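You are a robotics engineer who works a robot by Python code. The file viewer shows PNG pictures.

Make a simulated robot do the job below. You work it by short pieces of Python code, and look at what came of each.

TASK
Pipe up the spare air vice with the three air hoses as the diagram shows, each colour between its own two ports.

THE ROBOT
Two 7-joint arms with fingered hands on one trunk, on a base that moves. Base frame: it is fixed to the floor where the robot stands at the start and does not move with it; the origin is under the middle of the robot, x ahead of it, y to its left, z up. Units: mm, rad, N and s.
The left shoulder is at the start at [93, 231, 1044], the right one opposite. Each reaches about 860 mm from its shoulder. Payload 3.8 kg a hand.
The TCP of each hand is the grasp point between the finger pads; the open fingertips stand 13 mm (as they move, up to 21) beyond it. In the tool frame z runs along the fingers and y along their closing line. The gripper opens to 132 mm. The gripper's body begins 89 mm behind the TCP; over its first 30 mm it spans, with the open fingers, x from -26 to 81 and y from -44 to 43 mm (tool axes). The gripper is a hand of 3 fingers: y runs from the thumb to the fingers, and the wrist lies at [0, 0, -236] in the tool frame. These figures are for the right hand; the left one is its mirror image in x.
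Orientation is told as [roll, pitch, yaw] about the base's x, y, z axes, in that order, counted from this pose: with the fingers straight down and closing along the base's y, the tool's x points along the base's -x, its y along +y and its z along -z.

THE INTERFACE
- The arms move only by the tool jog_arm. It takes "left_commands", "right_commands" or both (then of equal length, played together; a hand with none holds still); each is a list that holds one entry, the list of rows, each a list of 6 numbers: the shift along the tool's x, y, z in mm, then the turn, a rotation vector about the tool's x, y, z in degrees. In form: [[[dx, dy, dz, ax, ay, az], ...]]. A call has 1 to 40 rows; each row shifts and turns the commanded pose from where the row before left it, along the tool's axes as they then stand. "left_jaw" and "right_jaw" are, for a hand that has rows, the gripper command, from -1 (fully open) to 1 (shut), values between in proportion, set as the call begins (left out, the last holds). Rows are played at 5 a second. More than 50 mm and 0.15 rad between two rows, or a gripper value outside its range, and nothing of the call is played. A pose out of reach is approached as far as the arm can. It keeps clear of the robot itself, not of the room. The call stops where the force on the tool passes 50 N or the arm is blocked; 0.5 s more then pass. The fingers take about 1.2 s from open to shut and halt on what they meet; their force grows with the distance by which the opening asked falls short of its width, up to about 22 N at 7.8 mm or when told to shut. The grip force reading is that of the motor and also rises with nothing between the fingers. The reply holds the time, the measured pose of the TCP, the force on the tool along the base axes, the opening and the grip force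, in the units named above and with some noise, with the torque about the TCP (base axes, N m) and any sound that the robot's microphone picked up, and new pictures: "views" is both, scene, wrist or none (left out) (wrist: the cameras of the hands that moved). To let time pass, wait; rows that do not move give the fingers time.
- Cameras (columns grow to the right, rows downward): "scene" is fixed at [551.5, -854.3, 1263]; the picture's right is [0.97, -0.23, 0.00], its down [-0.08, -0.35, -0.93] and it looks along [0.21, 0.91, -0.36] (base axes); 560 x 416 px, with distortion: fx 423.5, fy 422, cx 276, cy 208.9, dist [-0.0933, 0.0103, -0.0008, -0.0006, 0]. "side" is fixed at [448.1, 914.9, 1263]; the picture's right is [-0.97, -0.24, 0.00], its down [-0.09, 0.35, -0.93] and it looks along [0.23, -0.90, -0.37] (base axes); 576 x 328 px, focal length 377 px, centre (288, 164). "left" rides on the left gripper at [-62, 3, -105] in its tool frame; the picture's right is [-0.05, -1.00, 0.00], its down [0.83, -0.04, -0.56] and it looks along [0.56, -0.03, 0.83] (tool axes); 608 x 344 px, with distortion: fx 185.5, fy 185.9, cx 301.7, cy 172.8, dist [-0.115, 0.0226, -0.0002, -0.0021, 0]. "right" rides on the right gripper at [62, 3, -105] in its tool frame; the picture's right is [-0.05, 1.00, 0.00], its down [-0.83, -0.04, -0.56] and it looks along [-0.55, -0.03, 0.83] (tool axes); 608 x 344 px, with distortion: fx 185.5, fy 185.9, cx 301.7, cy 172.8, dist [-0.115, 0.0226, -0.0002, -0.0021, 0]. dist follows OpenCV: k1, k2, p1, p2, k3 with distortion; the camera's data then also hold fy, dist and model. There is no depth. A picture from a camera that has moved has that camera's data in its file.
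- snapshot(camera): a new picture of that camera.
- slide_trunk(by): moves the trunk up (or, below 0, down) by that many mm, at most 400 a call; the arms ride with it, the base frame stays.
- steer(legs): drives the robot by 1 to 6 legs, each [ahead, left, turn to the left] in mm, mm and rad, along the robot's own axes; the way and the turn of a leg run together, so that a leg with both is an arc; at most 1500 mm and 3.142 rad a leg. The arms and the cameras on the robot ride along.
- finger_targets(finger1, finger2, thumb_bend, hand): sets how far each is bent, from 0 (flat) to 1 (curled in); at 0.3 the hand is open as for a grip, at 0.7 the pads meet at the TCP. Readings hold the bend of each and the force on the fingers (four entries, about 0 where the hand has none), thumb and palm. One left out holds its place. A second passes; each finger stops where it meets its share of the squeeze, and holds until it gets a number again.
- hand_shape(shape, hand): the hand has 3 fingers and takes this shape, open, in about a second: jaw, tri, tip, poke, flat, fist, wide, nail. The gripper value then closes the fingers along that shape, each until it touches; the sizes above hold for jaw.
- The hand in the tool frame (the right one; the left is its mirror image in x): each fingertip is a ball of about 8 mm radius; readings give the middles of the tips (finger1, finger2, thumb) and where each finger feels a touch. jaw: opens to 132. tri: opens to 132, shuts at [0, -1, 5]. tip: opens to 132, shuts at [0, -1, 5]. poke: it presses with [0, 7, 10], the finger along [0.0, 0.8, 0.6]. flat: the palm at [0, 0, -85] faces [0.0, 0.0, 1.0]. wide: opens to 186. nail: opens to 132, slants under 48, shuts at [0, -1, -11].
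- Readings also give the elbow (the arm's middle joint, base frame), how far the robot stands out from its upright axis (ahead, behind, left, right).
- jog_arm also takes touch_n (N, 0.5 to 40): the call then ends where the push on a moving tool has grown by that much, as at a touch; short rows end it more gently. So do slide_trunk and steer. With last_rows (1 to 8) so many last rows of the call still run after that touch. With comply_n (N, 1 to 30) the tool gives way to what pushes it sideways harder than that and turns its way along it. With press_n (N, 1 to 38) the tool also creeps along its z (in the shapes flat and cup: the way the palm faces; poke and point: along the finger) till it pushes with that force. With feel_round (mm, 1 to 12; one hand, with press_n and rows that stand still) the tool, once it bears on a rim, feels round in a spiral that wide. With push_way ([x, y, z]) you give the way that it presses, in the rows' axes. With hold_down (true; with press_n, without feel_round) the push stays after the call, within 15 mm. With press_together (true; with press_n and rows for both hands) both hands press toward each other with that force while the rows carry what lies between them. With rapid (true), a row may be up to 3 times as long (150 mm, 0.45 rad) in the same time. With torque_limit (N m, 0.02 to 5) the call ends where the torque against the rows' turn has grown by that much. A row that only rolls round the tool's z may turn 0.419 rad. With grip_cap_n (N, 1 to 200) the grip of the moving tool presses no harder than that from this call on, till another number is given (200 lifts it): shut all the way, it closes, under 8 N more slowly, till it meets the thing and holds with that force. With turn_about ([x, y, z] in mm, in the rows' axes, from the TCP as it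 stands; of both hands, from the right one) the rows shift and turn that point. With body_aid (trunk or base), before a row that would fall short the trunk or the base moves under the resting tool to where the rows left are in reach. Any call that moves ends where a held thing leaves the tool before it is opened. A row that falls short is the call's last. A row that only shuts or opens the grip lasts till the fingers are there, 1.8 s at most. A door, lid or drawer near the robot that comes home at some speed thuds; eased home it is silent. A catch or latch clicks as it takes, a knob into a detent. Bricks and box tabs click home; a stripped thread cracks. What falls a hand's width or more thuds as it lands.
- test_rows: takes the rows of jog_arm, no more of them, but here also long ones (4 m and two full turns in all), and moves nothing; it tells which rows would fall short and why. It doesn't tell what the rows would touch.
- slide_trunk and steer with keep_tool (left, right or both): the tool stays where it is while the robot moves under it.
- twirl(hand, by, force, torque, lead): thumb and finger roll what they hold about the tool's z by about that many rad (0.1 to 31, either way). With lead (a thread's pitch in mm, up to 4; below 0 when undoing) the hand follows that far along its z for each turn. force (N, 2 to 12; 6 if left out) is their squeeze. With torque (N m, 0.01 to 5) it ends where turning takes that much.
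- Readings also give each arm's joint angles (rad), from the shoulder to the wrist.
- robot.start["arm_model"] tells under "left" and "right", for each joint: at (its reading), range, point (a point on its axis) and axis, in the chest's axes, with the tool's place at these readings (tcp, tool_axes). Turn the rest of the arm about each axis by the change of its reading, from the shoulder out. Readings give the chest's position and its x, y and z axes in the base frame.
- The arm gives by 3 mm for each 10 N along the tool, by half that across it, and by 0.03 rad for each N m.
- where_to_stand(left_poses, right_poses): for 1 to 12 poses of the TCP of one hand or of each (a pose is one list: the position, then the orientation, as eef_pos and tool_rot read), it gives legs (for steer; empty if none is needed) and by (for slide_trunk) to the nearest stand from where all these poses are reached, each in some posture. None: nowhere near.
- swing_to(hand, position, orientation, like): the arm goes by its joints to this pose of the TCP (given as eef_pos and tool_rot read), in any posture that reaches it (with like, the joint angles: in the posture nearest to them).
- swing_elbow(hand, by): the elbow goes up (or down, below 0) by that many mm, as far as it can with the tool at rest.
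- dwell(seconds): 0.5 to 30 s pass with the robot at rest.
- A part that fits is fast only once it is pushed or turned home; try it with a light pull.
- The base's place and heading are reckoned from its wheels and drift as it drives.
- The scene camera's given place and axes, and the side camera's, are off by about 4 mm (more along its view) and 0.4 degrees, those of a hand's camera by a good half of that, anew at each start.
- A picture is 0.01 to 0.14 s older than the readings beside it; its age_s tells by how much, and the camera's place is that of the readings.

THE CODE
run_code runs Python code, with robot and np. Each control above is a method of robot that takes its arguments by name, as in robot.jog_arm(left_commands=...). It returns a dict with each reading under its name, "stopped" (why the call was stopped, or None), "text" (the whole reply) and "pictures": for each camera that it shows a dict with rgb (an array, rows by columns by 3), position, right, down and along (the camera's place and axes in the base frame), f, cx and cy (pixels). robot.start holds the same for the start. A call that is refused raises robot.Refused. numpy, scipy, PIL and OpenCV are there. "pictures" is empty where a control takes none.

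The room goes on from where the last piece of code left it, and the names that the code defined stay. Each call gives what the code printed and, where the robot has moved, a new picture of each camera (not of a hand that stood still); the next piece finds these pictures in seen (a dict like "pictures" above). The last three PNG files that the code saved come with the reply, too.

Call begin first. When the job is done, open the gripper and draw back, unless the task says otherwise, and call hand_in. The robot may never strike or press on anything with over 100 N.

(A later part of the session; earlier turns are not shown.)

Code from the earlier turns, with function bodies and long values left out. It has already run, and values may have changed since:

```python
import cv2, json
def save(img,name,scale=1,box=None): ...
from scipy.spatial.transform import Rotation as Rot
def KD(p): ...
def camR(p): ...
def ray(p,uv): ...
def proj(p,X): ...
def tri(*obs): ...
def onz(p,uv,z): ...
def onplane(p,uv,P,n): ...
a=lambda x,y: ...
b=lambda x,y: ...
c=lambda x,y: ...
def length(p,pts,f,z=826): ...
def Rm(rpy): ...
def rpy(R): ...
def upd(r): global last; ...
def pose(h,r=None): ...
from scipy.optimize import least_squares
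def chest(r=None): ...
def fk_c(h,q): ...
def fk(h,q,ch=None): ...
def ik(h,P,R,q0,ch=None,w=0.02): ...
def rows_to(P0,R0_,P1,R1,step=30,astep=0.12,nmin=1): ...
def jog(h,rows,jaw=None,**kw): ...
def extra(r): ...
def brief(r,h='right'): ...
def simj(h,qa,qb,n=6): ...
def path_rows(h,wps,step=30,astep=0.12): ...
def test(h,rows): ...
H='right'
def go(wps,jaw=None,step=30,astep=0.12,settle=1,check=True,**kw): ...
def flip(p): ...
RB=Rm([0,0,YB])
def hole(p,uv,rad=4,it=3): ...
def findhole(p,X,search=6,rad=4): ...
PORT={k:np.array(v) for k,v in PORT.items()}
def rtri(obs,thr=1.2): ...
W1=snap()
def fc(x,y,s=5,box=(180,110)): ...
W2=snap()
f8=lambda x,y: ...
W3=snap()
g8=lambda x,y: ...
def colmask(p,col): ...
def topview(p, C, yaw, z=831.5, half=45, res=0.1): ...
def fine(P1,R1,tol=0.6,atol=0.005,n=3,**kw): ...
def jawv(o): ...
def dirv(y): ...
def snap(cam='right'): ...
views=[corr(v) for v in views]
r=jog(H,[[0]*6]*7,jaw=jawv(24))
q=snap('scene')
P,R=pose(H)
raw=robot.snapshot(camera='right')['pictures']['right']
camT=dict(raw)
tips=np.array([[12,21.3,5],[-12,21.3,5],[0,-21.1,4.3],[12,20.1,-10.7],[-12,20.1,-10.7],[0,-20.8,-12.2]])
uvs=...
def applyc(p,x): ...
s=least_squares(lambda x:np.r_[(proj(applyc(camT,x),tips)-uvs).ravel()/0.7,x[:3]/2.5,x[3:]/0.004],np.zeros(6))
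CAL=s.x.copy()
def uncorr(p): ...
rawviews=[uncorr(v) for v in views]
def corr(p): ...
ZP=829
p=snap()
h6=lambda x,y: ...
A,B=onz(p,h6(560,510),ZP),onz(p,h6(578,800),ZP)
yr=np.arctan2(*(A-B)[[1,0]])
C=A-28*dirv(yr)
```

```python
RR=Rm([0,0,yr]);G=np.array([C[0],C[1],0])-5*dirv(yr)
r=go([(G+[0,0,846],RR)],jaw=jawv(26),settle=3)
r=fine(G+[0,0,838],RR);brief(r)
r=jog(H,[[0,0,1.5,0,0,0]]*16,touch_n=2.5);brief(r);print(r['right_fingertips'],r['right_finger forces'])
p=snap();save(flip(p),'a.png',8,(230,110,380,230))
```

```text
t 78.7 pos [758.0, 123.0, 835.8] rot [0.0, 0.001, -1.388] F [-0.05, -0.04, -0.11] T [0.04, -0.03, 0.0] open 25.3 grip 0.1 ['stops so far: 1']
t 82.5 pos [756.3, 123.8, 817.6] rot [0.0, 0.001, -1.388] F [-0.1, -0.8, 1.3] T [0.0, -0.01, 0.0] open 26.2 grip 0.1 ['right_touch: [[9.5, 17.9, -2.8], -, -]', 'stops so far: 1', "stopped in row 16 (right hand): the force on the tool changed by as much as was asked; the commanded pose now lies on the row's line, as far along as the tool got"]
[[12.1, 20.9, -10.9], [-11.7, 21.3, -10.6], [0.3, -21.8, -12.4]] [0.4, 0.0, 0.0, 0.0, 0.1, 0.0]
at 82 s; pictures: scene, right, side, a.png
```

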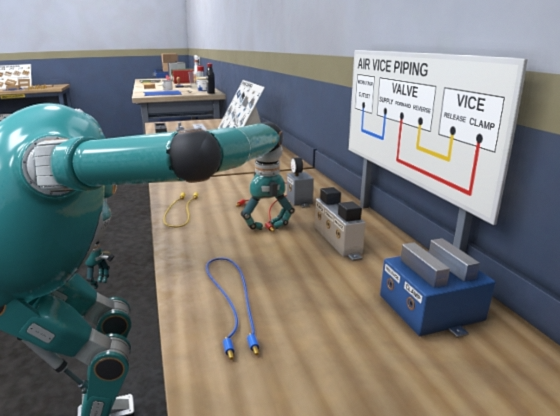

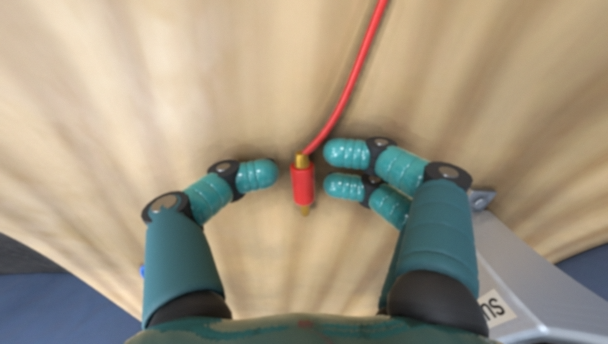

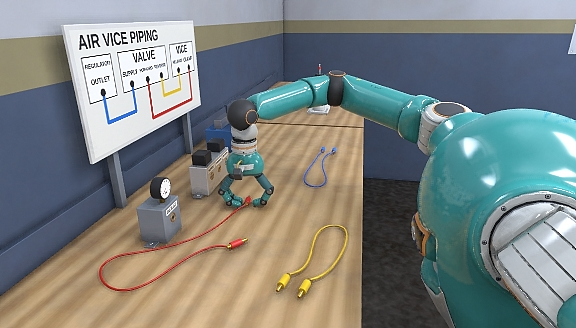

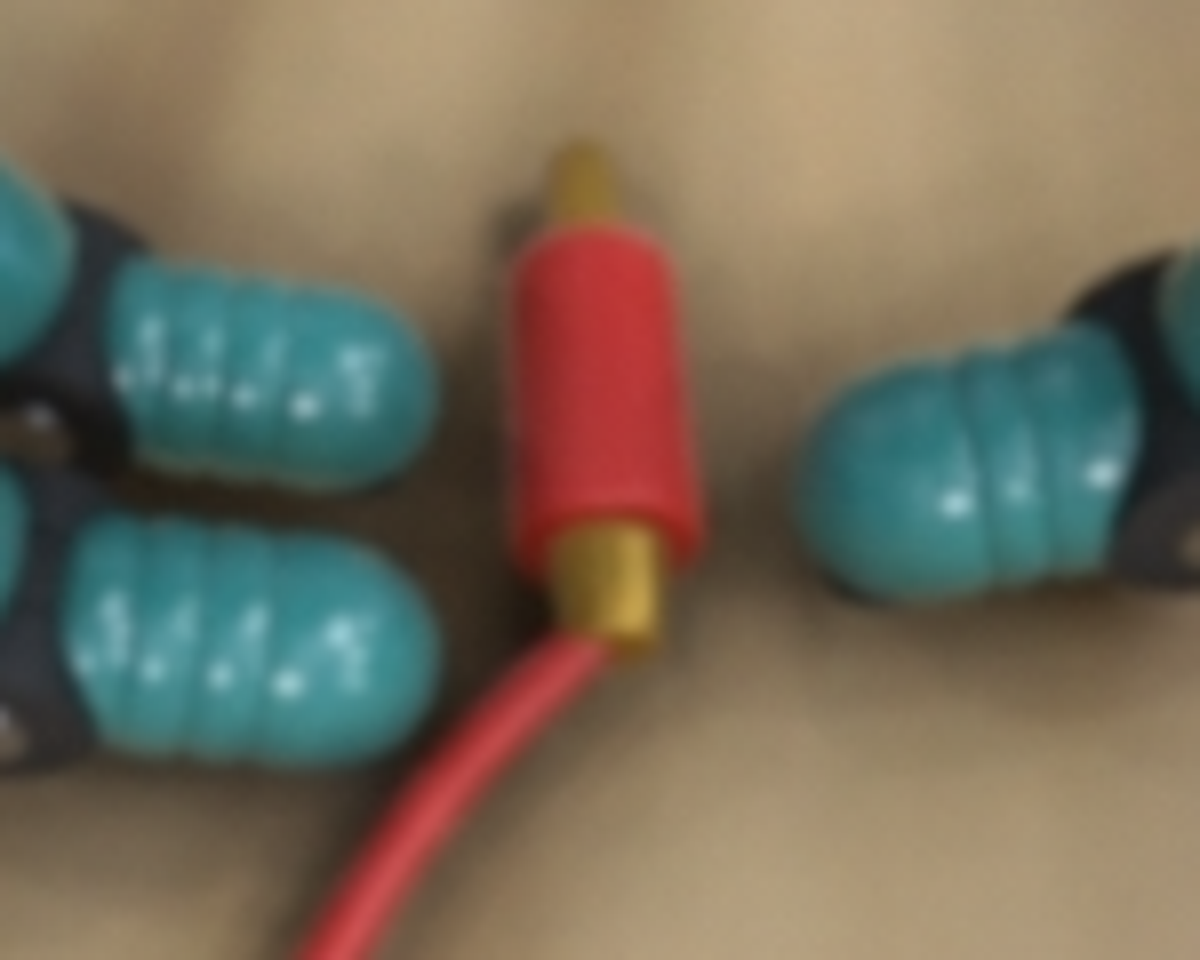

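```python
ZP=828
P,R=pose(H);t0=topview(p,P,yr,z=ZP,res=0.15)
r=jog(H,[[0,0,-1,0,0,0],[-2.5,0,0,0,0,0],[0]*6,[0]*6]);brief(r)
r=jog(H,[[0]*6]*4,press_n=3);brief(r)
r=jog(H,[[0]*6]*10,jaw=1,grip_cap_n=8,press_n=3);brief(r);print(r['right_fingertips'],r['right_finger forces'])
p=snap();save(flip(p),'a.png',8,(230,110,380,230))
P,R=pose(H);save(np.hstack([t0,topview(p,P,yr,z=ZP,res=0.15)]),'b.png')
```

```text
t 83.3 pos [756.4, 122.1, 817.7] rot [0.0, 0.001, -1.388] F [-0.18, -0.32, 0.37] T [-0.03, -0.02, 0.01] open 26.9 grip 0.0 ['stops so far: 1']
t 84.6 pos [756.9, 122.0, 818.5] rot [0.002, 0.004, -1.39] F [0.07, -0.74, 2.65] T [0.01, -0.04, -0.03] open 26.0 grip 0.1 ['right_touch: [[11.2, 16.7, -3.2], [-11.7, 16.9, -2.3], [0.6, -21.8, -2.5]]', 'stops so far: 1']
t 86.8 pos [756.4, 122.4, 818.4] rot [0.0, 0.004, -1.39] F [0.48, 0.31, 3.09] T [0.04, -0.04, -0.03] open 7.7 grip 8.4 ['right_touch: [[10.3, 4.7, -5.7], [-11.8, 7.6, -8.8], [0.5, -8.9, -12.0]]', 'stops so far: 1']
[[12.4, 7.7, -11.0], [-12.3, 11.8, -10.8], [-0.2, -16.2, -11.9]] [5.6, 4.2, 0.1, 0.0, 7.9, 0.0]
at 87 s; pictures: scene, right, side, a.png, b.png
```

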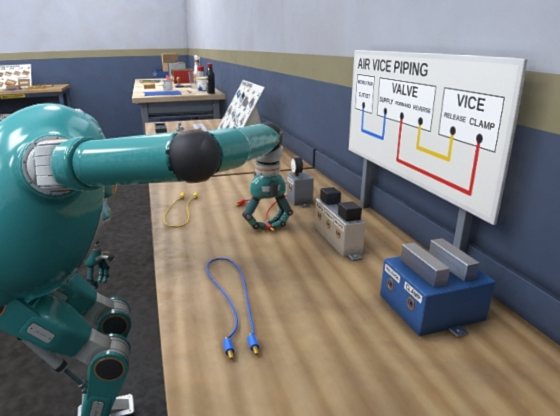

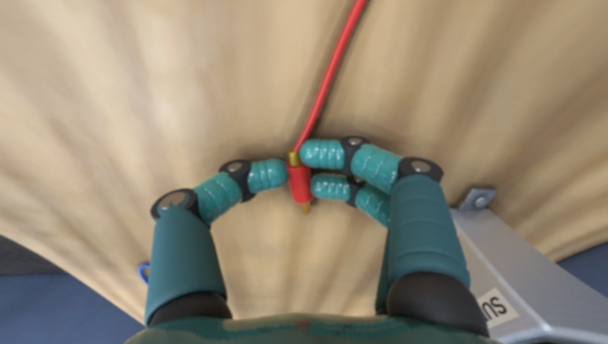

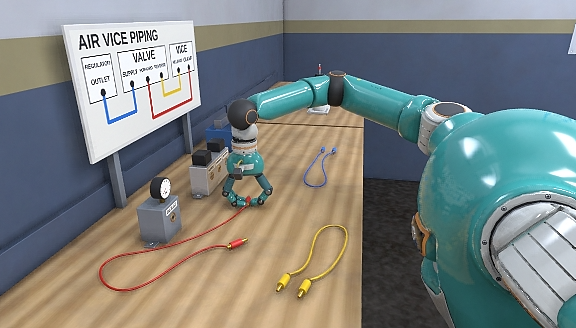

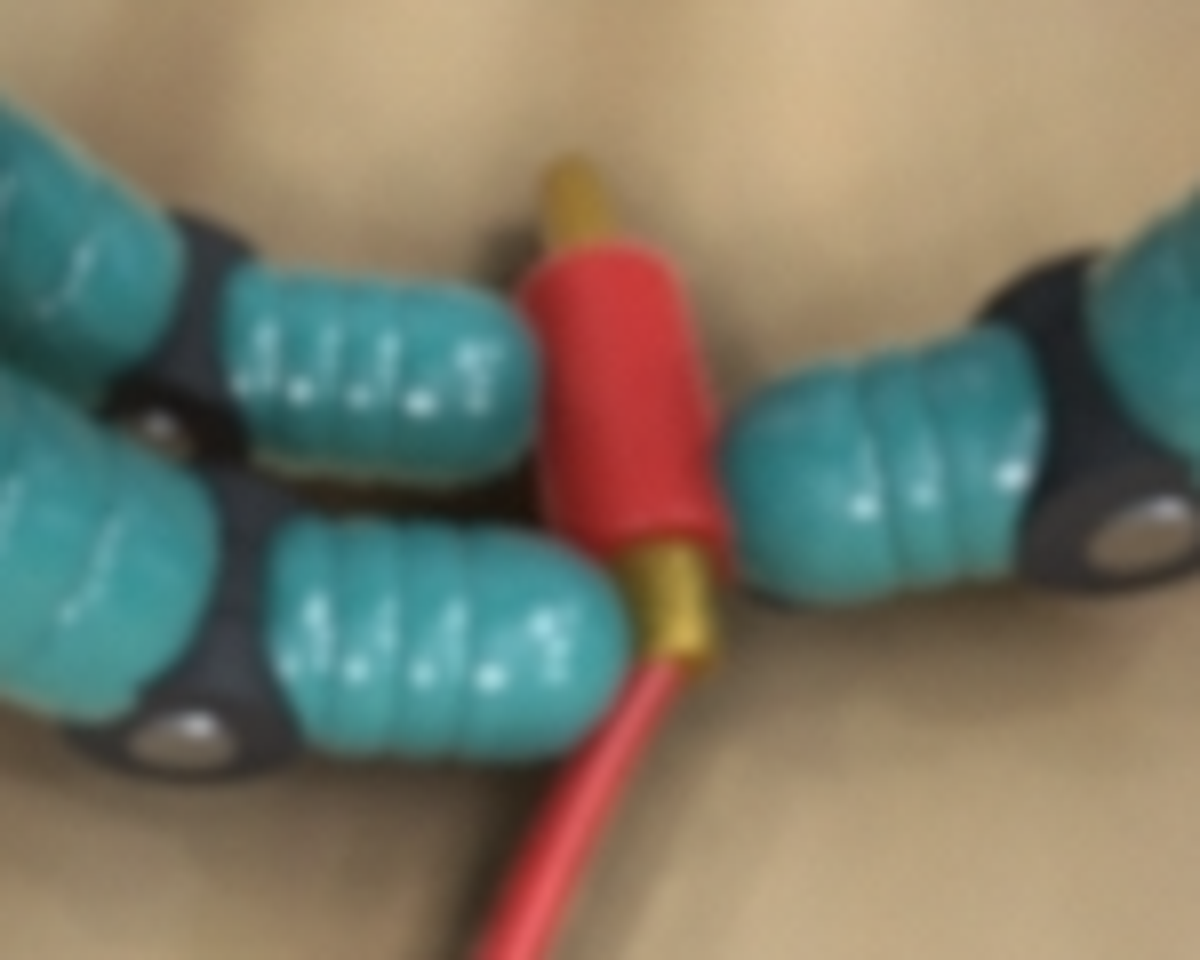

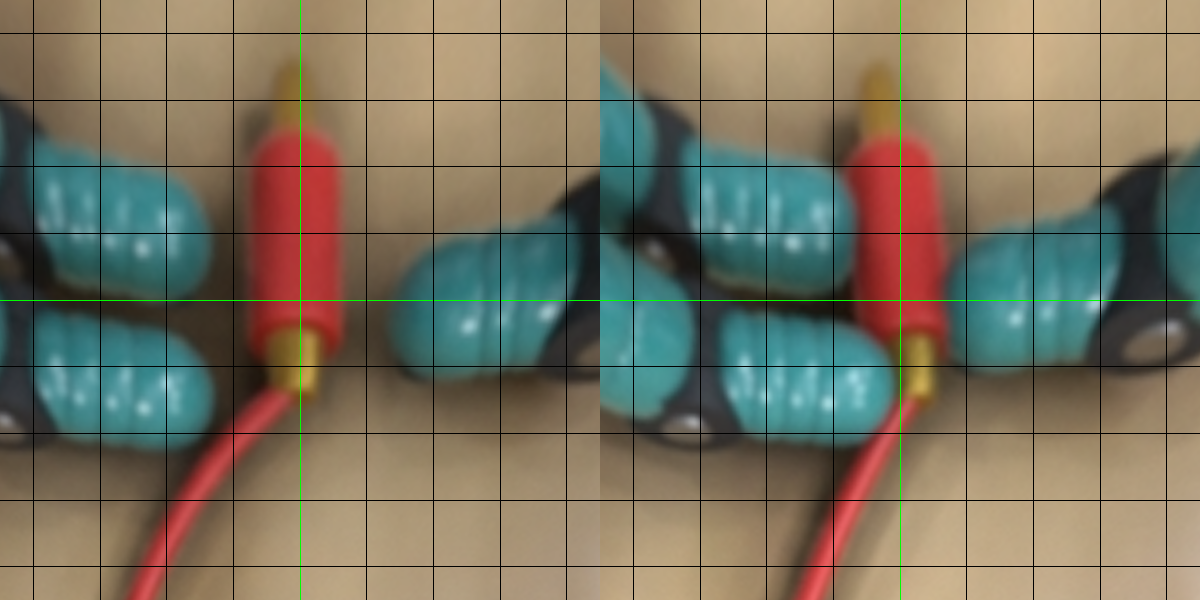

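```python
r=jog(H,[[0,0,-4,0,0,0]]*4+[[0]*6]*3);brief(r);print(r['right_fingertips'],r['right_finger forces'])
p1=snap()
for i in range(3):
    r=upd(robot.dwell(seconds=2));brief(r);print(r['right_fingertips'],r['right_finger forces'])
p2=snap();save(np.hstack([flip(p1)[120:210,265:345],flip(p2)[120:210,265:345]]),'a.png',8)
```

```text
t 88.5 pos [759.2, 121.2, 832.7] rot [0.0, 0.003, -1.39] F [-0.02, 0.11, 0.29] T [-0.03, -0.01, 0.0] open 6.9 grip 8.2 ['right_touch: [[9.3, 0.5, -8.5], [-11.9, 6.1, -9.5], [1.1, -8.6, -11.3]]', 'stops so far: 1']
[[12.2, 6.3, -9.8], [-12.3, 11.8, -10.8], [-0.2, -15.0, -11.9]] [1.9, 3.0, 0.0, 0.0, 6.5, 0.0]
t 90.5 pos [759.2, 121.2, 832.5] rot [0.0, 0.003, -1.39] F [0.11, -0.03, -0.34] T [0.03, -0.03, -0.01] open 6.9 grip 7.9 ['right_touch: [[9.2, 0.8, -9.4], [-12.2, 5.8, -10.4], [1.5, -8.9, -11.2]]', 'stops so far: 1']
[[12.2, 6.3, -9.8], [-12.3, 11.8, -10.8], [-0.2, -15.0, -11.9]] [2.0, 2.9, 0.0, 0.0, 6.5, 0.0]
t 92.5 pos [759.2, 121.2, 832.5] rot [0.0, 0.003, -1.39] F [0.12, 0.15, -0.26] T [-0.06, 0.02, -0.02] open 6.9 grip 8.0 ['right_touch: [[9.1, 1.0, -8.5], [-13.1, 5.4, -8.8], [1.5, -8.8, -11.1]]', 'stops so far: 1']
[[12.2, 6.3, -9.8], [-12.3, 11.8, -10.8], [-0.2, -15.0, -11.9]] [1.9, 2.9, 0.0, 0.1, 6.5, 0.1]
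t 94.5 pos [759.2, 121.2, 832.5] rot [0.0, 0.003, -1.39] F [0.16, 0.04, -0.28] T [0.01, -0.05, -0.01] open 6.9 grip 8.6 ['right_touch: [[9.5, 1.1, -9.9], [-12.1, 6.0, -10.0], [1.0, -9.2, -11.3]]', 'stops so far: 1']
[[12.2, 6.3, -9.8], [-12.3, 11.8, -10.8], [-0.2, -15.0, -11.9]] [1.9, 2.9, 0.0, 0.0, 6.6, 0.0]
at 95 s; pictures: scene, right, side, a.png
```

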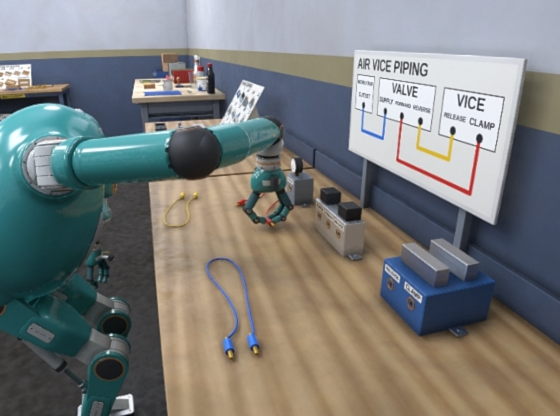

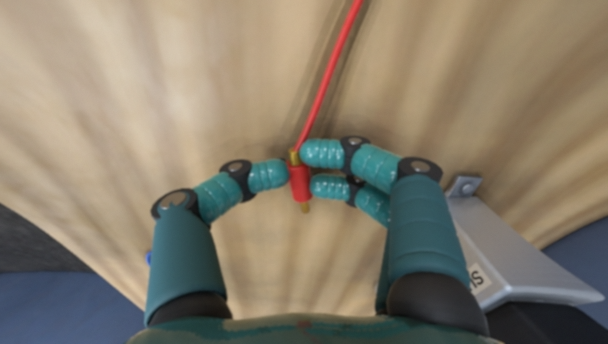

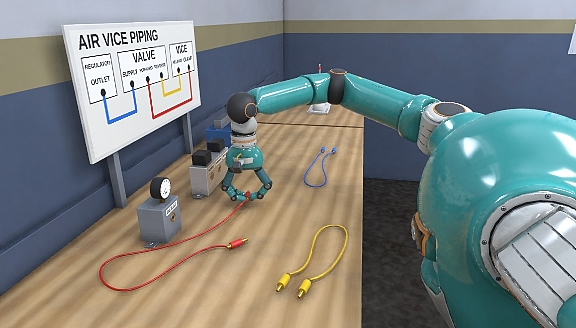

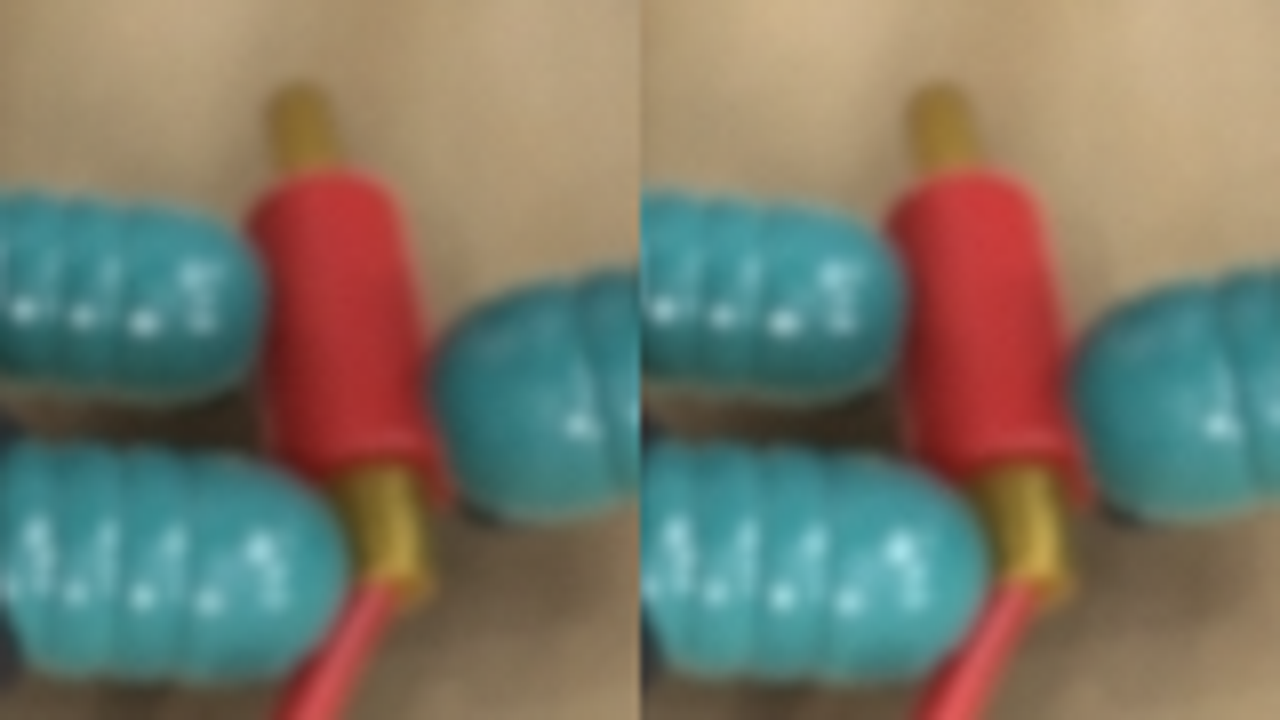

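```python
P,R=pose(H)
r=jog(H,[[0,0,3,0,0,0]]*3+[[0,0,1.5,0,0,0]]*6,touch_n=2);brief(r)
r=jog(H,[[0]*6]*6,jaw=jawv(26));brief(r)
r=jog(H,[[0,0,-6,0,0,0],[0]*6,[0]*6]);brief(r)
p=snap();P,R=pose(H);save(topview(p,P,yr,z=ZP,res=0.1),'b.png')
```

```text
t 96.7 pos [756.6, 122.1, 816.9] rot [0.0, 0.003, -1.39] F [-0.5, -0.5, 0.4] T [0.03, -0.01, 0.01] open 6.9 grip 7.9 ['right_touch: [[8.5, 2.0, -9.0], [-12.1, 6.1, -10.0], [0.7, -8.8, -11.1]]', 'stops so far: 1', "stopped in row 8 (right hand): the force on the tool changed by as much as was asked; the commanded pose now lies on the row's line, as far along as the tool got"]
t 98.7 pos [756.6, 122.1, 816.8] rot [0.0, 0.003, -1.39] F [0.02, -0.04, 0.29] T [0.02, 0.03, -0.01] open 25.6 grip 0.0 ['stops so far: 1']
t 99.4 pos [756.4, 121.5, 822.6] rot [0.0, 0.003, -1.39] F [0.19, -0.09, 0.01] T [-0.01, -0.03, 0.03] open 25.6 grip 0.1 ['stops so far: 1']
at 99 s; pictures: scene, right, side, b.png
```

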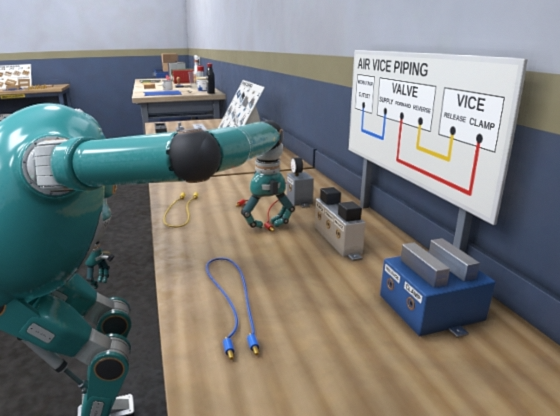

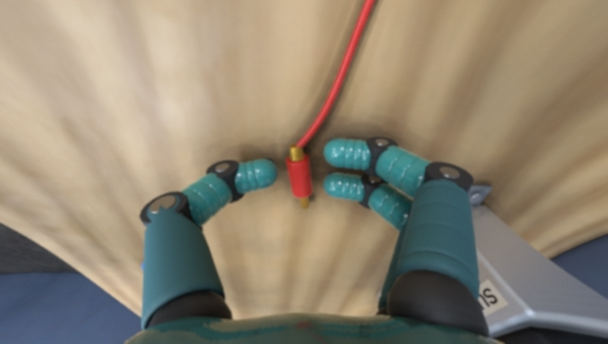

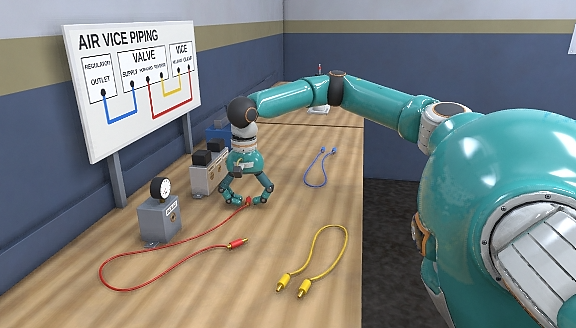

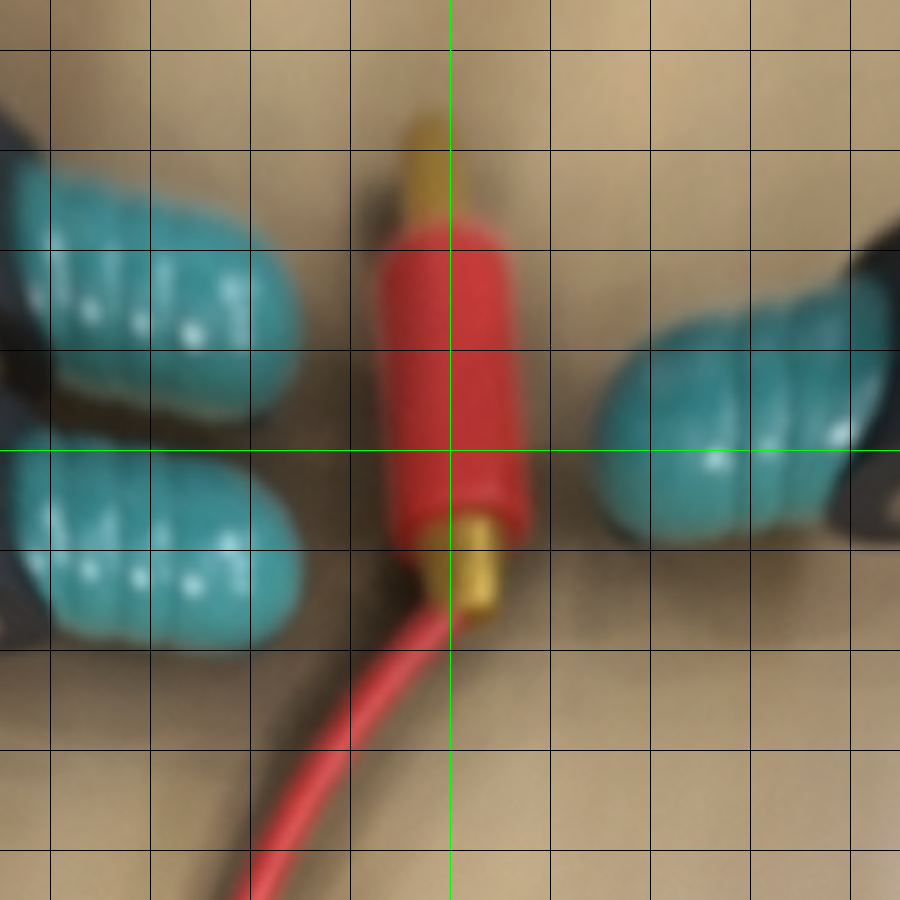

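```python
def tv2w(x,y,C,yaw,res=0.1,half=45,z=None):
    f=dirv(yaw);rt=np.array([np.sin(yaw),-np.cos(yaw),0])
    return np.array([C[0],C[1],ZP if z is None else z])+rt*(x*res-half)+f*(half-y*res)
def wire(p,Cc,d,col=(0,255,255),s=8,half=(45,50),im=None,c0=None):
    d=d/np.linalg.norm(d);e1=np.cross(d,[0,0,1.]);e1/=np.linalg.norm(e1);e2=np.cross(e1,d)
    uv=proj(p,Cc) if c0 is None else c0
    x0=int(607-uv[0]-half[0]);y0=int(343-uv[1]-half[1])
    if im is None: im=cv2.resize(flip(p)[y0:y0+2*half[1],x0:x0+2*half[0]],None,fx=s,fy=s,interpolation=cv2.INTER_CUBIC)
    th=np.linspace(0,2*np.pi,40)
    def circ(sv,rad):
        q=proj(p,Cc+sv*d+rad*(np.cos(th)[:,None]*e1+np.sin(th)[:,None]*e2))
        return np.c_[(607-q[:,0]-x0+.5)*s,(343-q[:,1]-y0+.5)*s]
    for a_,b_ in PLUG:
        hull=cv2.convexHull(np.vstack([circ(*a_),circ(*b_)]).astype(np.float32));cv2.polylines(im,[hull.astype(np.int32)],True,col,1)
    cv2.polylines(im,[circ(*PLUG[1][0]).astype(np.int32)],True,col,1)
    return im
PLUG=[((13,3),(26.5,2.6)),((-13,7),(13,7)),((-21,3),(-13,4.8))]
A=tv2w(430,110,P,yr);B=tv2w(472,622,P,yr);yp=np.arctan2(*(A-B)[[1,0]]);C=B+21.5*dirv(yp);print(yp,C)
w0=wire(p,C,dirv(yp))
w1=wire(corr(W3),np.array([759.3,295.3,828.5])+21.5*dirv(-2.223),dirv(-2.223))
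save(np.hstack([w0,w1]),'b.png')
RR=Rm([0,0,yp+np.radians(12)]);G=np.array([C[0],C[1],0])-5.5*dirv(yp)
r=go([(G+[0,0,823],RR)],settle=2);r=fine(G+[0,0,822],RR);brief(r)
r=jog(H,[[0]*6]*6,press_n=3);brief(r)
r=jog(H,[[0]*6]*10,jaw=1,grip_cap_n=8,press_n=3);brief(r);print(r['right_fingertips'],r['right_finger forces'])
r=jog(H,[[0,0,-4,0,0,0]]*4+[[0]*6]*3);brief(r);print(r['right_fingertips'],r['right_finger forces'])
p=snap();P,R=pose(H);save(topview(p,P,rpy(R)[2],z=P[2]+10,res=0.1),'a.png')
```

```text
-1.3063204085083258 [756.7 117.3 828. ]
t 102.6 pos [753.5, 123.7, 821.0] rot [-0.006, -0.004, -1.093] F [0.1, 0.12, -0.35] T [0.01, 0.03, 0.0] open 25.6 grip 0.1 ['stops so far: 1']
t 104.0 pos [755.7, 124.2, 816.7] rot [-0.004, -0.002, -1.096] F [-0.05, 0.1, 1.38] T [0.03, -0.04, -0.03] open 26.7 grip 0.1 ['right_touch: [[13.0, 18.6, -2.6], [-9.8, 18.0, -2.4], [-0.7, -22.3, -3.0]]', 'stops so far: 1']
t 106.5 pos [753.8, 123.4, 816.6] rot [-0.006, -0.002, -1.096] F [0.72, 0.22, 3.33] T [-0.01, 0.02, -0.01] open 5.0 grip 8.0 ['right_touch: [[11.6, 1.2, -8.1], [-11.7, 3.6, -10.0], [1.0, -10.9, -10.1]]', 'stops so far: 1']
[[12.6, 5.0, -10.8], [-12.1, 9.2, -11.6], [-0.5, -17.5, -11.6]] [3.0, 5.1, 0.1, 0.1, 11.1, 0.0]
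t 108.0 pos [755.6, 124.2, 832.5] rot [-0.006, -0.002, -1.096] F [-0.04, 0.08, -0.05] T [-0.01, 0.02, -0.01] open 4.0 grip 8.6 ['right_touch: [[10.2, -1.2, -10.7], [-12.0, 3.3, -9.6], [-0.7, -10.9, -10.0]]', 'stops so far: 1']
[[12.2, 5.3, -10.5], [-12.3, 10.0, -10.1], [0.1, -17.7, -12.2]] [1.9, 5.0, 0.0, 0.0, 9.5, 0.0]
at 109 s; pictures: scene, right, side, b.png, a.png
```

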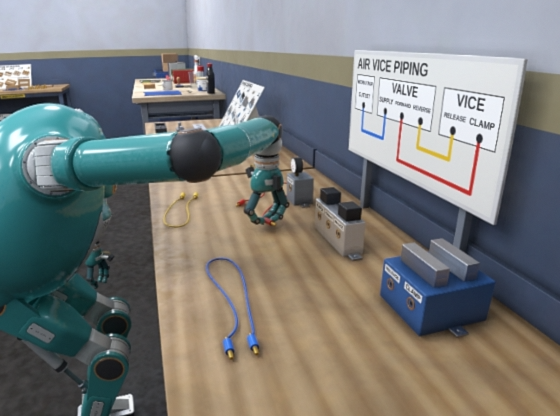

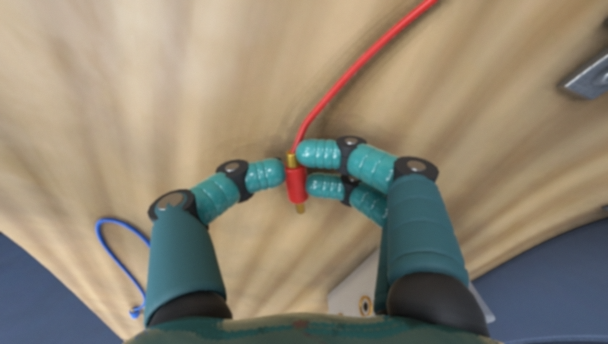

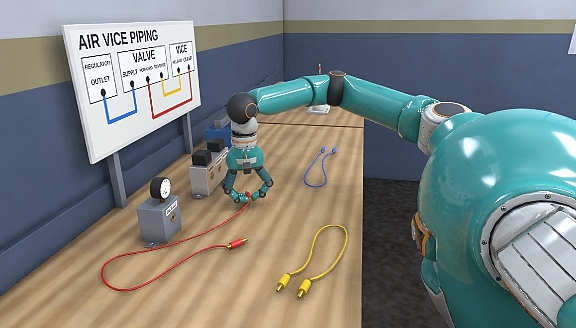

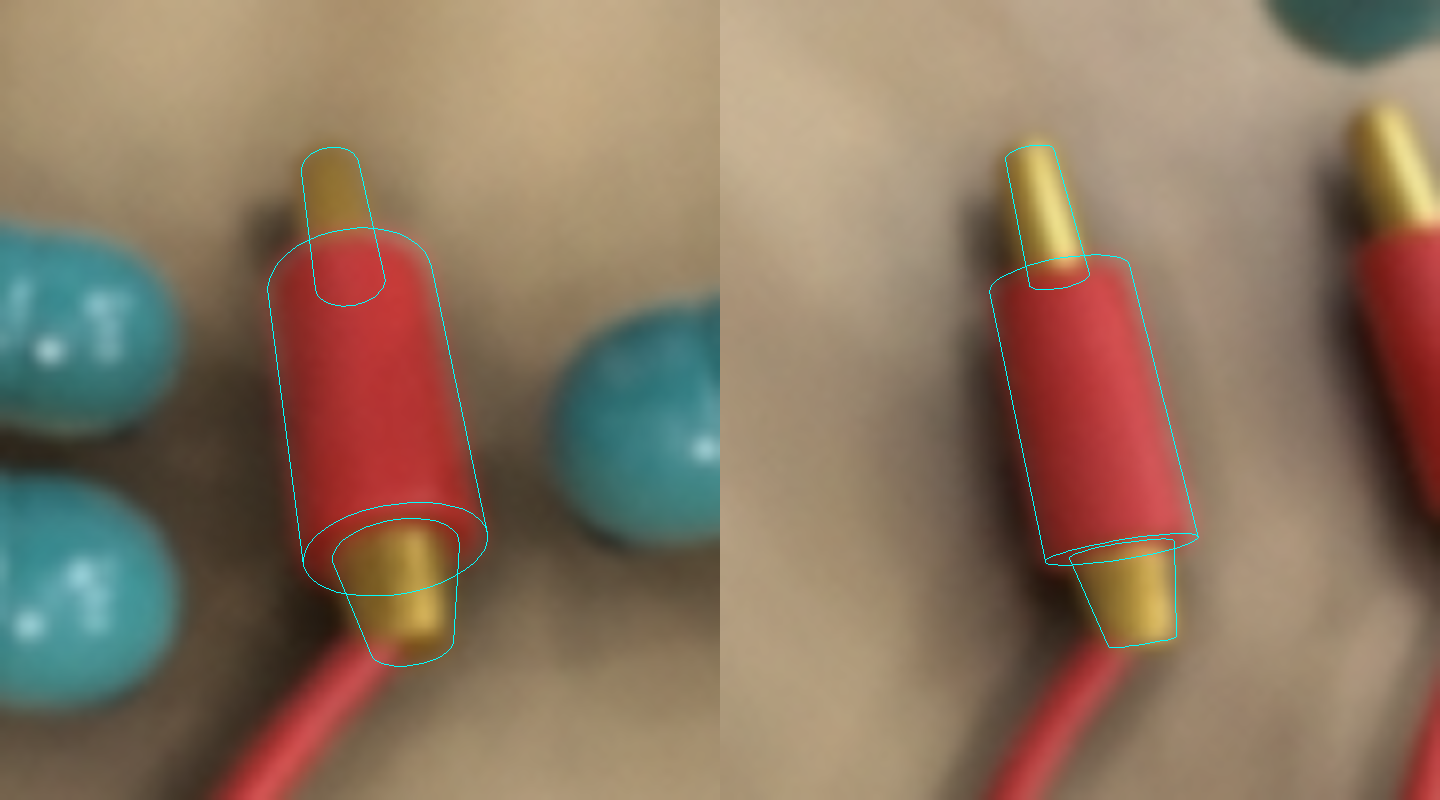

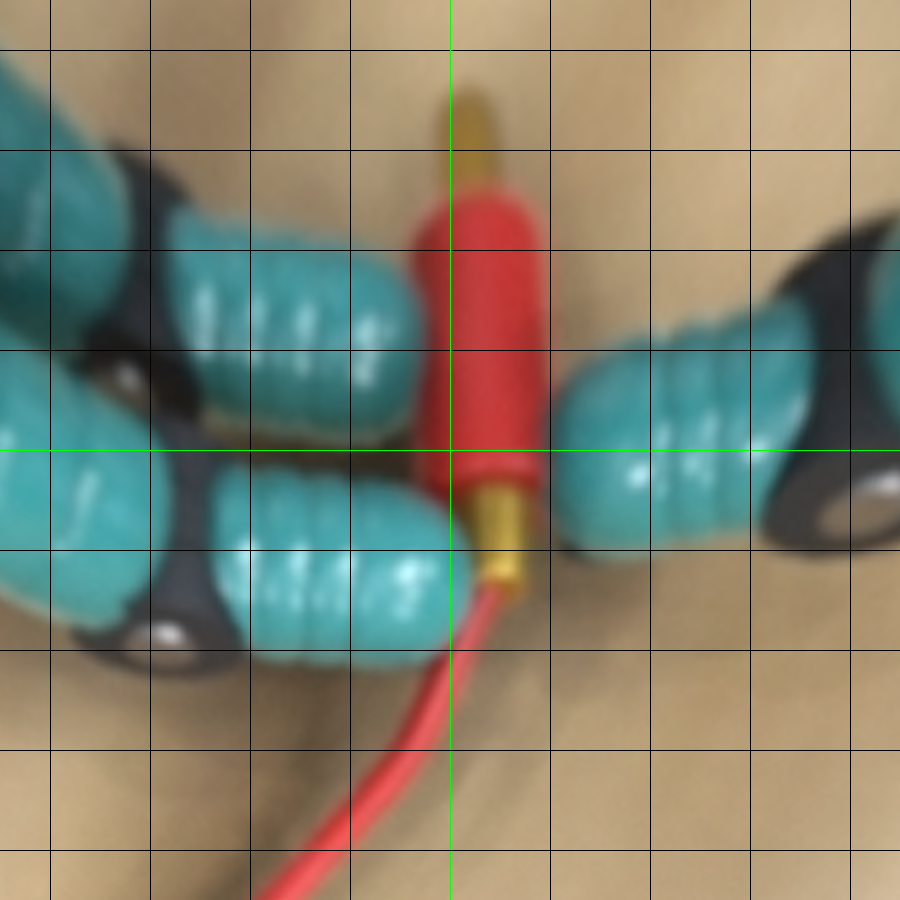

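```python
PT=dict(supply=np.array([872.2,69,867.]),fwd=np.array([875.4,14.7,867.]),rev=np.array([878.5,-39.6,867.]))
YB=0.059;N=dirv(YB)
def aim(port,Tt,dt,gap):
    # hand pose that puts the tip gap mm before the port, plug along N
    dt=np.array(dt,float);dt/=np.linalg.norm(dt)
    Rb=Rm([0,0,YB]);dw=Rb@dt;ax=np.cross(dw,N);Rr=Rot.from_rotvec(ax/max(np.linalg.norm(ax),1e-9)*np.arcsin(np.linalg.norm(ax))).as_matrix()
    R=Rr@Rb
    return port-gap*N-R@np.array(Tt,float),R
Tt=[-34.5,-1.8,-10];dt=[-1,0.06,0]
P1,R1=aim(PT['fwd'],Tt,dt,25);print(P1,rpy(R1))
r=go([([765,80,855],Rm([0,0,-0.8])),([785,20,857],Rm([0,0,-0.1])),(P1,R1)],step=10,astep=0.06,settle=3);brief(r);print(r['right_fingertips'],r['right_finger forces'])
p=snap();save(flip(p),'a.png',8,(230,70,380,210))
q=snap('side');save(q['rgb'],'b.png',12,(185,140,265,210))
q=snap('scene');save(q['rgb'],'c.png',12,(270,175,360,250))
```

```text
[815.9  15.1 857. ] [ 0.  0. -0.]
t 117.9 pos [814.9, 15.5, 856.7] rot [-0.004, -0.003, 0.002] F [0.41, -0.14, -0.21] T [-0.01, 0.03, -0.01] open 4.0 grip 7.9 ['right_touch: [[10.1, -1.4, -9.9], [-12.7, 2.7, -9.9], [0.4, -11.7, -10.8]]', 'stops so far: 1']
[[12.2, 5.3, -10.5], [-12.3, 10.0, -10.1], [0.1, -17.7, -12.2]] [1.9, 4.8, 0.0, 0.0, 9.2, 0.1]
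at 118 s; pictures: scene, right, side, a.png, b.png, c.png
```

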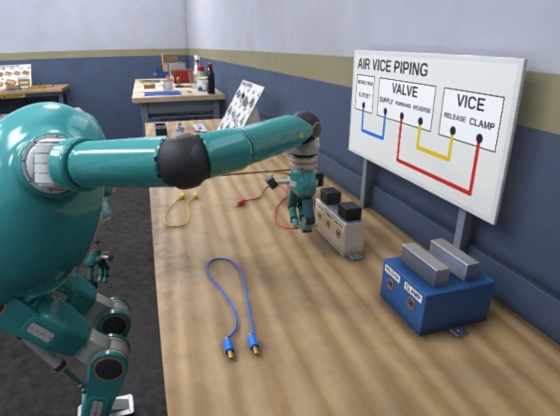

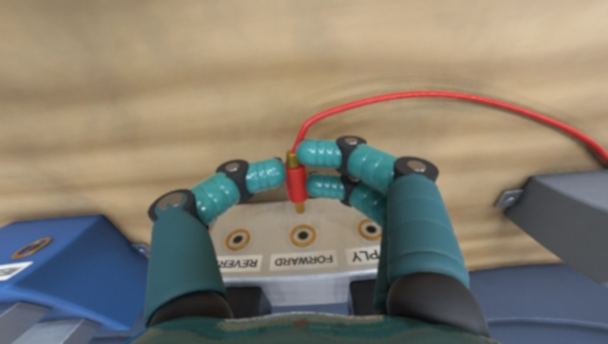

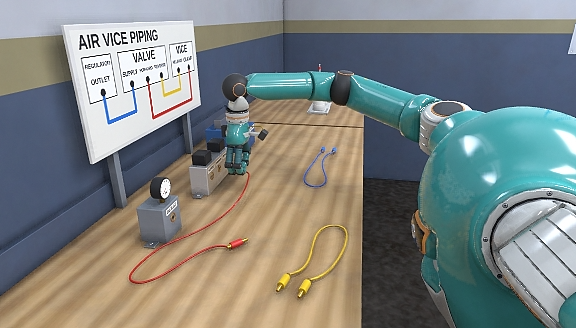

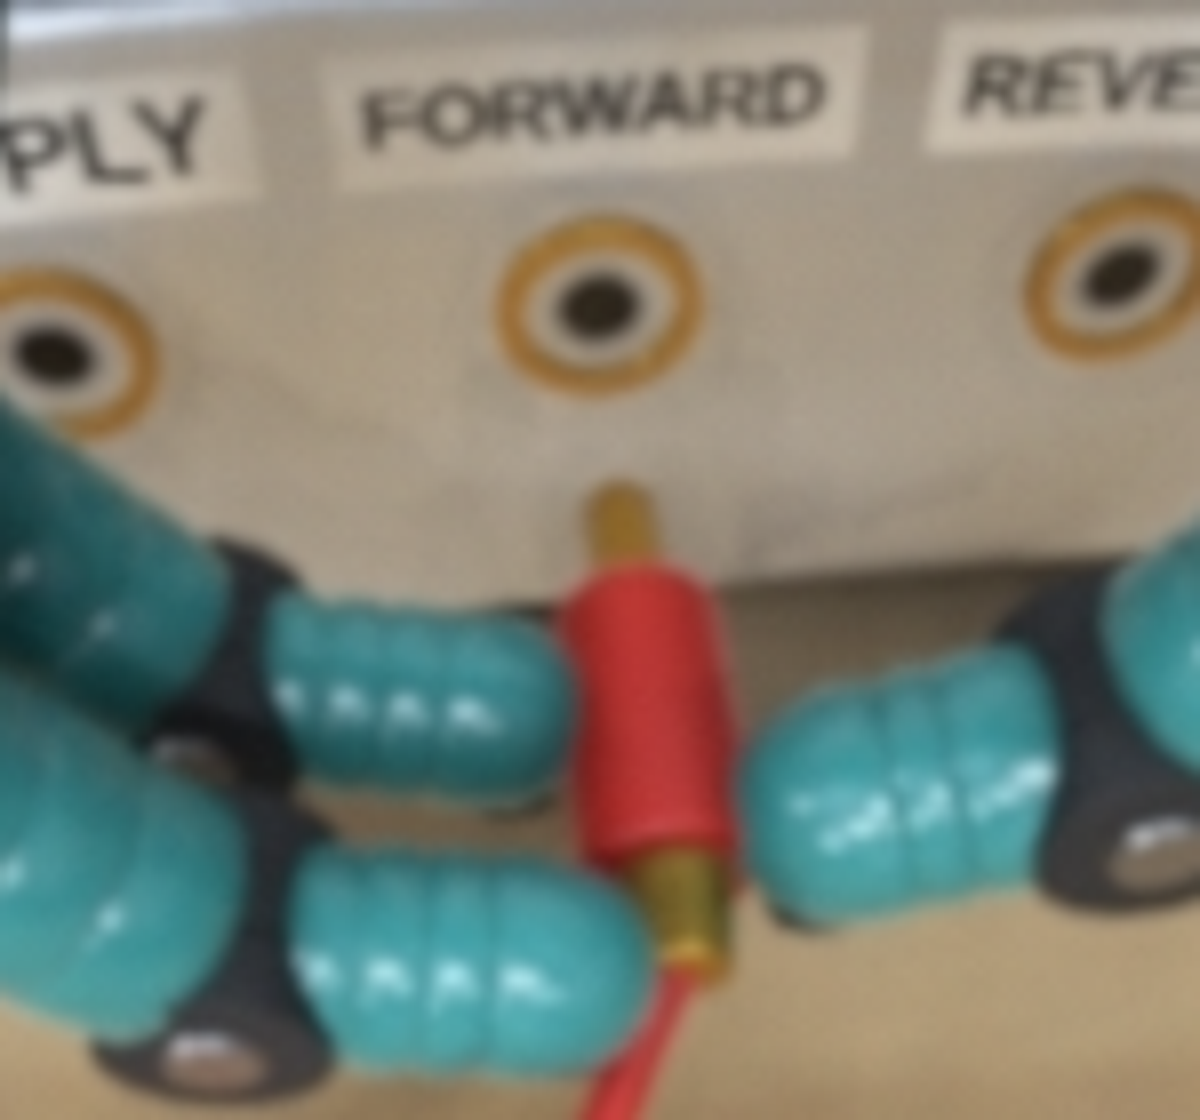

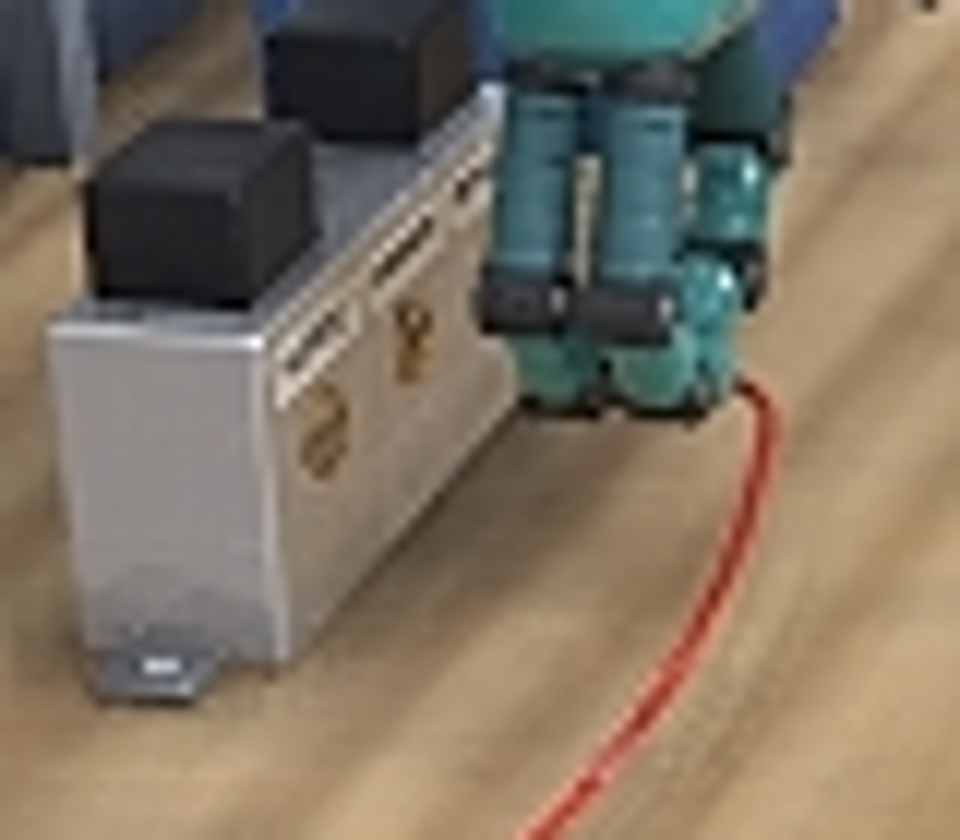

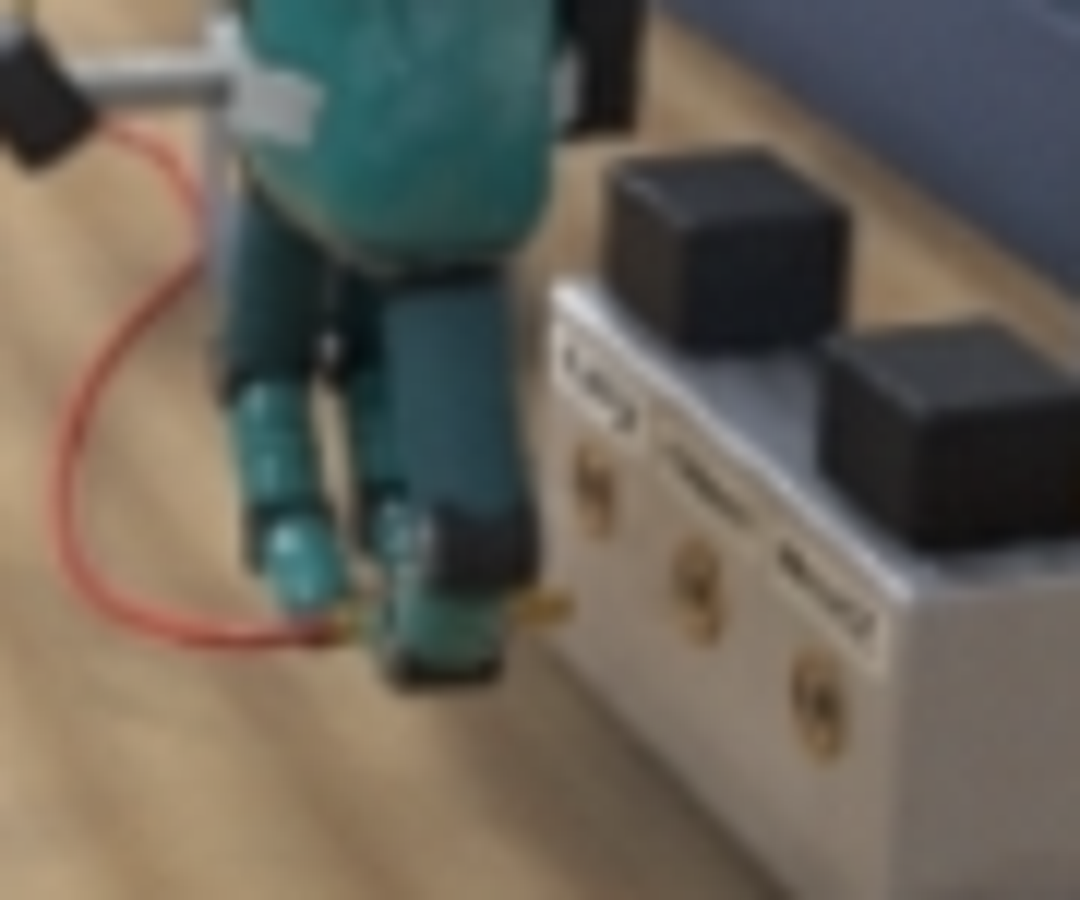

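```python
LAT=np.array([-N[1],N[0],0])
def loc(X,port): d=np.array(X)-port;return np.array([d@N,d@LAT,d[2]])
sc=lambda x,y,s=12,b=(270,175):(b[0]+(x+.5)/s-.5,b[1]+(y+.5)/s-.5)
hp=onplane(q,sc(697,590),PT['fwd']-5*LAT,LAT)
for n,uv in [('tip',(572,605)),('pinroot',(515,610)),('tail',(335,630))]:
    print(n,loc(onplane(q,sc(*uv),PT['fwd']-5*LAT,LAT),hp))
P,R=pose(H)
h=findhole(p,PT['fwd']);print('hole',h,proj(p,PT['fwd']),loc(onplane(p,h,PT['fwd'],N),PT['fwd']))
obs=[(corr(v),findhole(v,PORT['fwd']+[-1.5,4,0])) for v in rawviews]+[(p,h)];print(rtri(obs))
def handplug(Tt,dt):
    P,R=pose(H);d=R@np.array(dt,float);d/=np.linalg.norm(d);return P+R@np.array(Tt,float)-26.5*d,d
save(wire(p,*handplug(Tt,dt),half=(50,70)),'a.png')
```

```text
tip [-26.3   0.    0. ]
pinroot [-38.2   0.    0.4]
tail [-75.2  -0.    0.8]
hole [302.5 235. ] [301.7 234.2] [-0.   0.7  0.9]
(array([875.5,  15. , 867. ]), array([0.3, 0.2, 0.4, 0.5, 0.8]))
at 118 s; pictures: a.png
```

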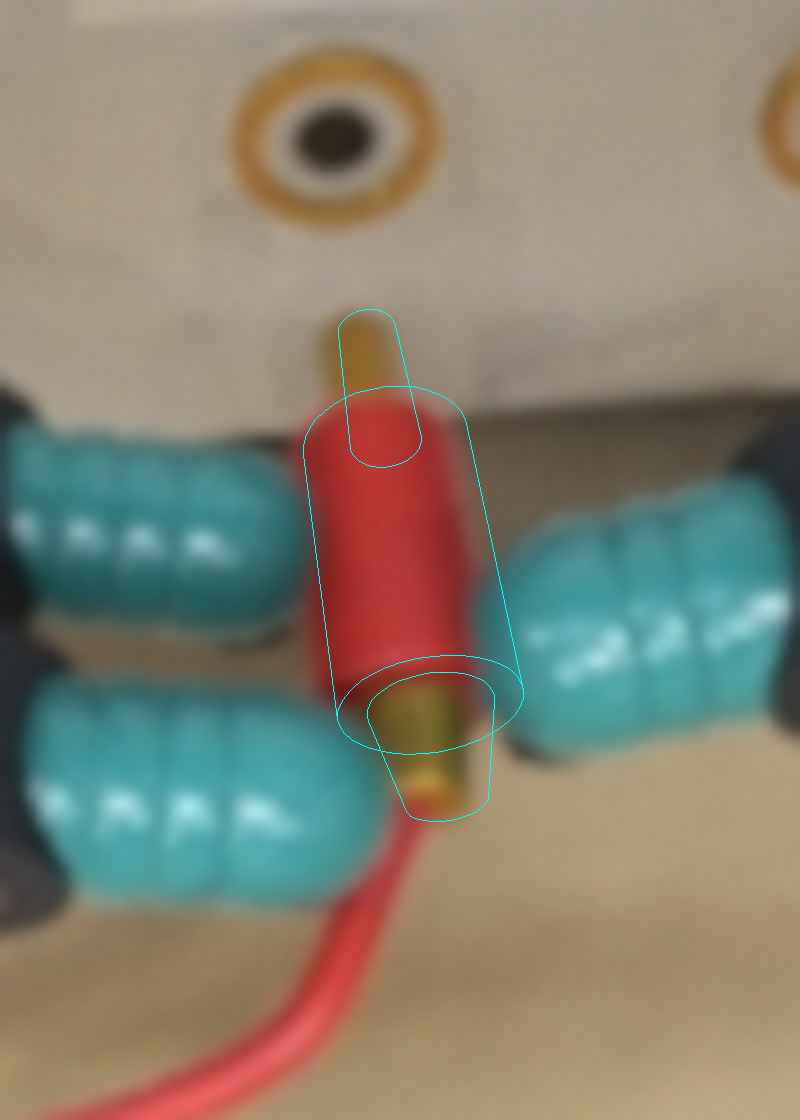

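```python
camTc=corr(camT)
def intool(uv,z=-10): return onz(camTc,uv,z)
k8=lambda x,y:fc(x,y,8,(230,70))
Tt=intool(k8(619,502));Bt=intool(k8(692,965));dt=(Tt-Bt);print(Tt,Bt,np.linalg.norm(dt),np.degrees(np.arctan2(dt[1],-dt[0])))
PT['fwd']=np.array([875.5,15.2,867.2])
P1,R1=aim(PT['fwd'],Tt,dt,4)
r=go([(P1,R1)],step=6,settle=3);r=fine(P1,R1,tol=0.5,n=4);brief(r);print(P1)
p=snap();save(flip(p),'a.png',10,(255,90,355,200))
q=snap('scene');save(q['rgb'],'c.png',12,(270,175,360,250))
```

```text
[-34.3  -2.  -10. ] [ 11.7  -4.7 -10. ] 46.063543094191296 3.3008524753331
t 122.7 pos [836.9, 17.2, 857.9] rot [-0.003, -0.001, 0.0] F [-0.61, 0.02, 0.21] T [0.02, -0.01, 0.0] open 3.8 grip 7.6 ['right_touch: [[9.9, -1.0, -9.8], [-11.2, 3.0, -10.3], [-0.3, -10.8, -9.7]]', 'stops so far: 1']
[837.2  16.9 857.2]
at 123 s; pictures: scene, right, side, a.png, c.png
```

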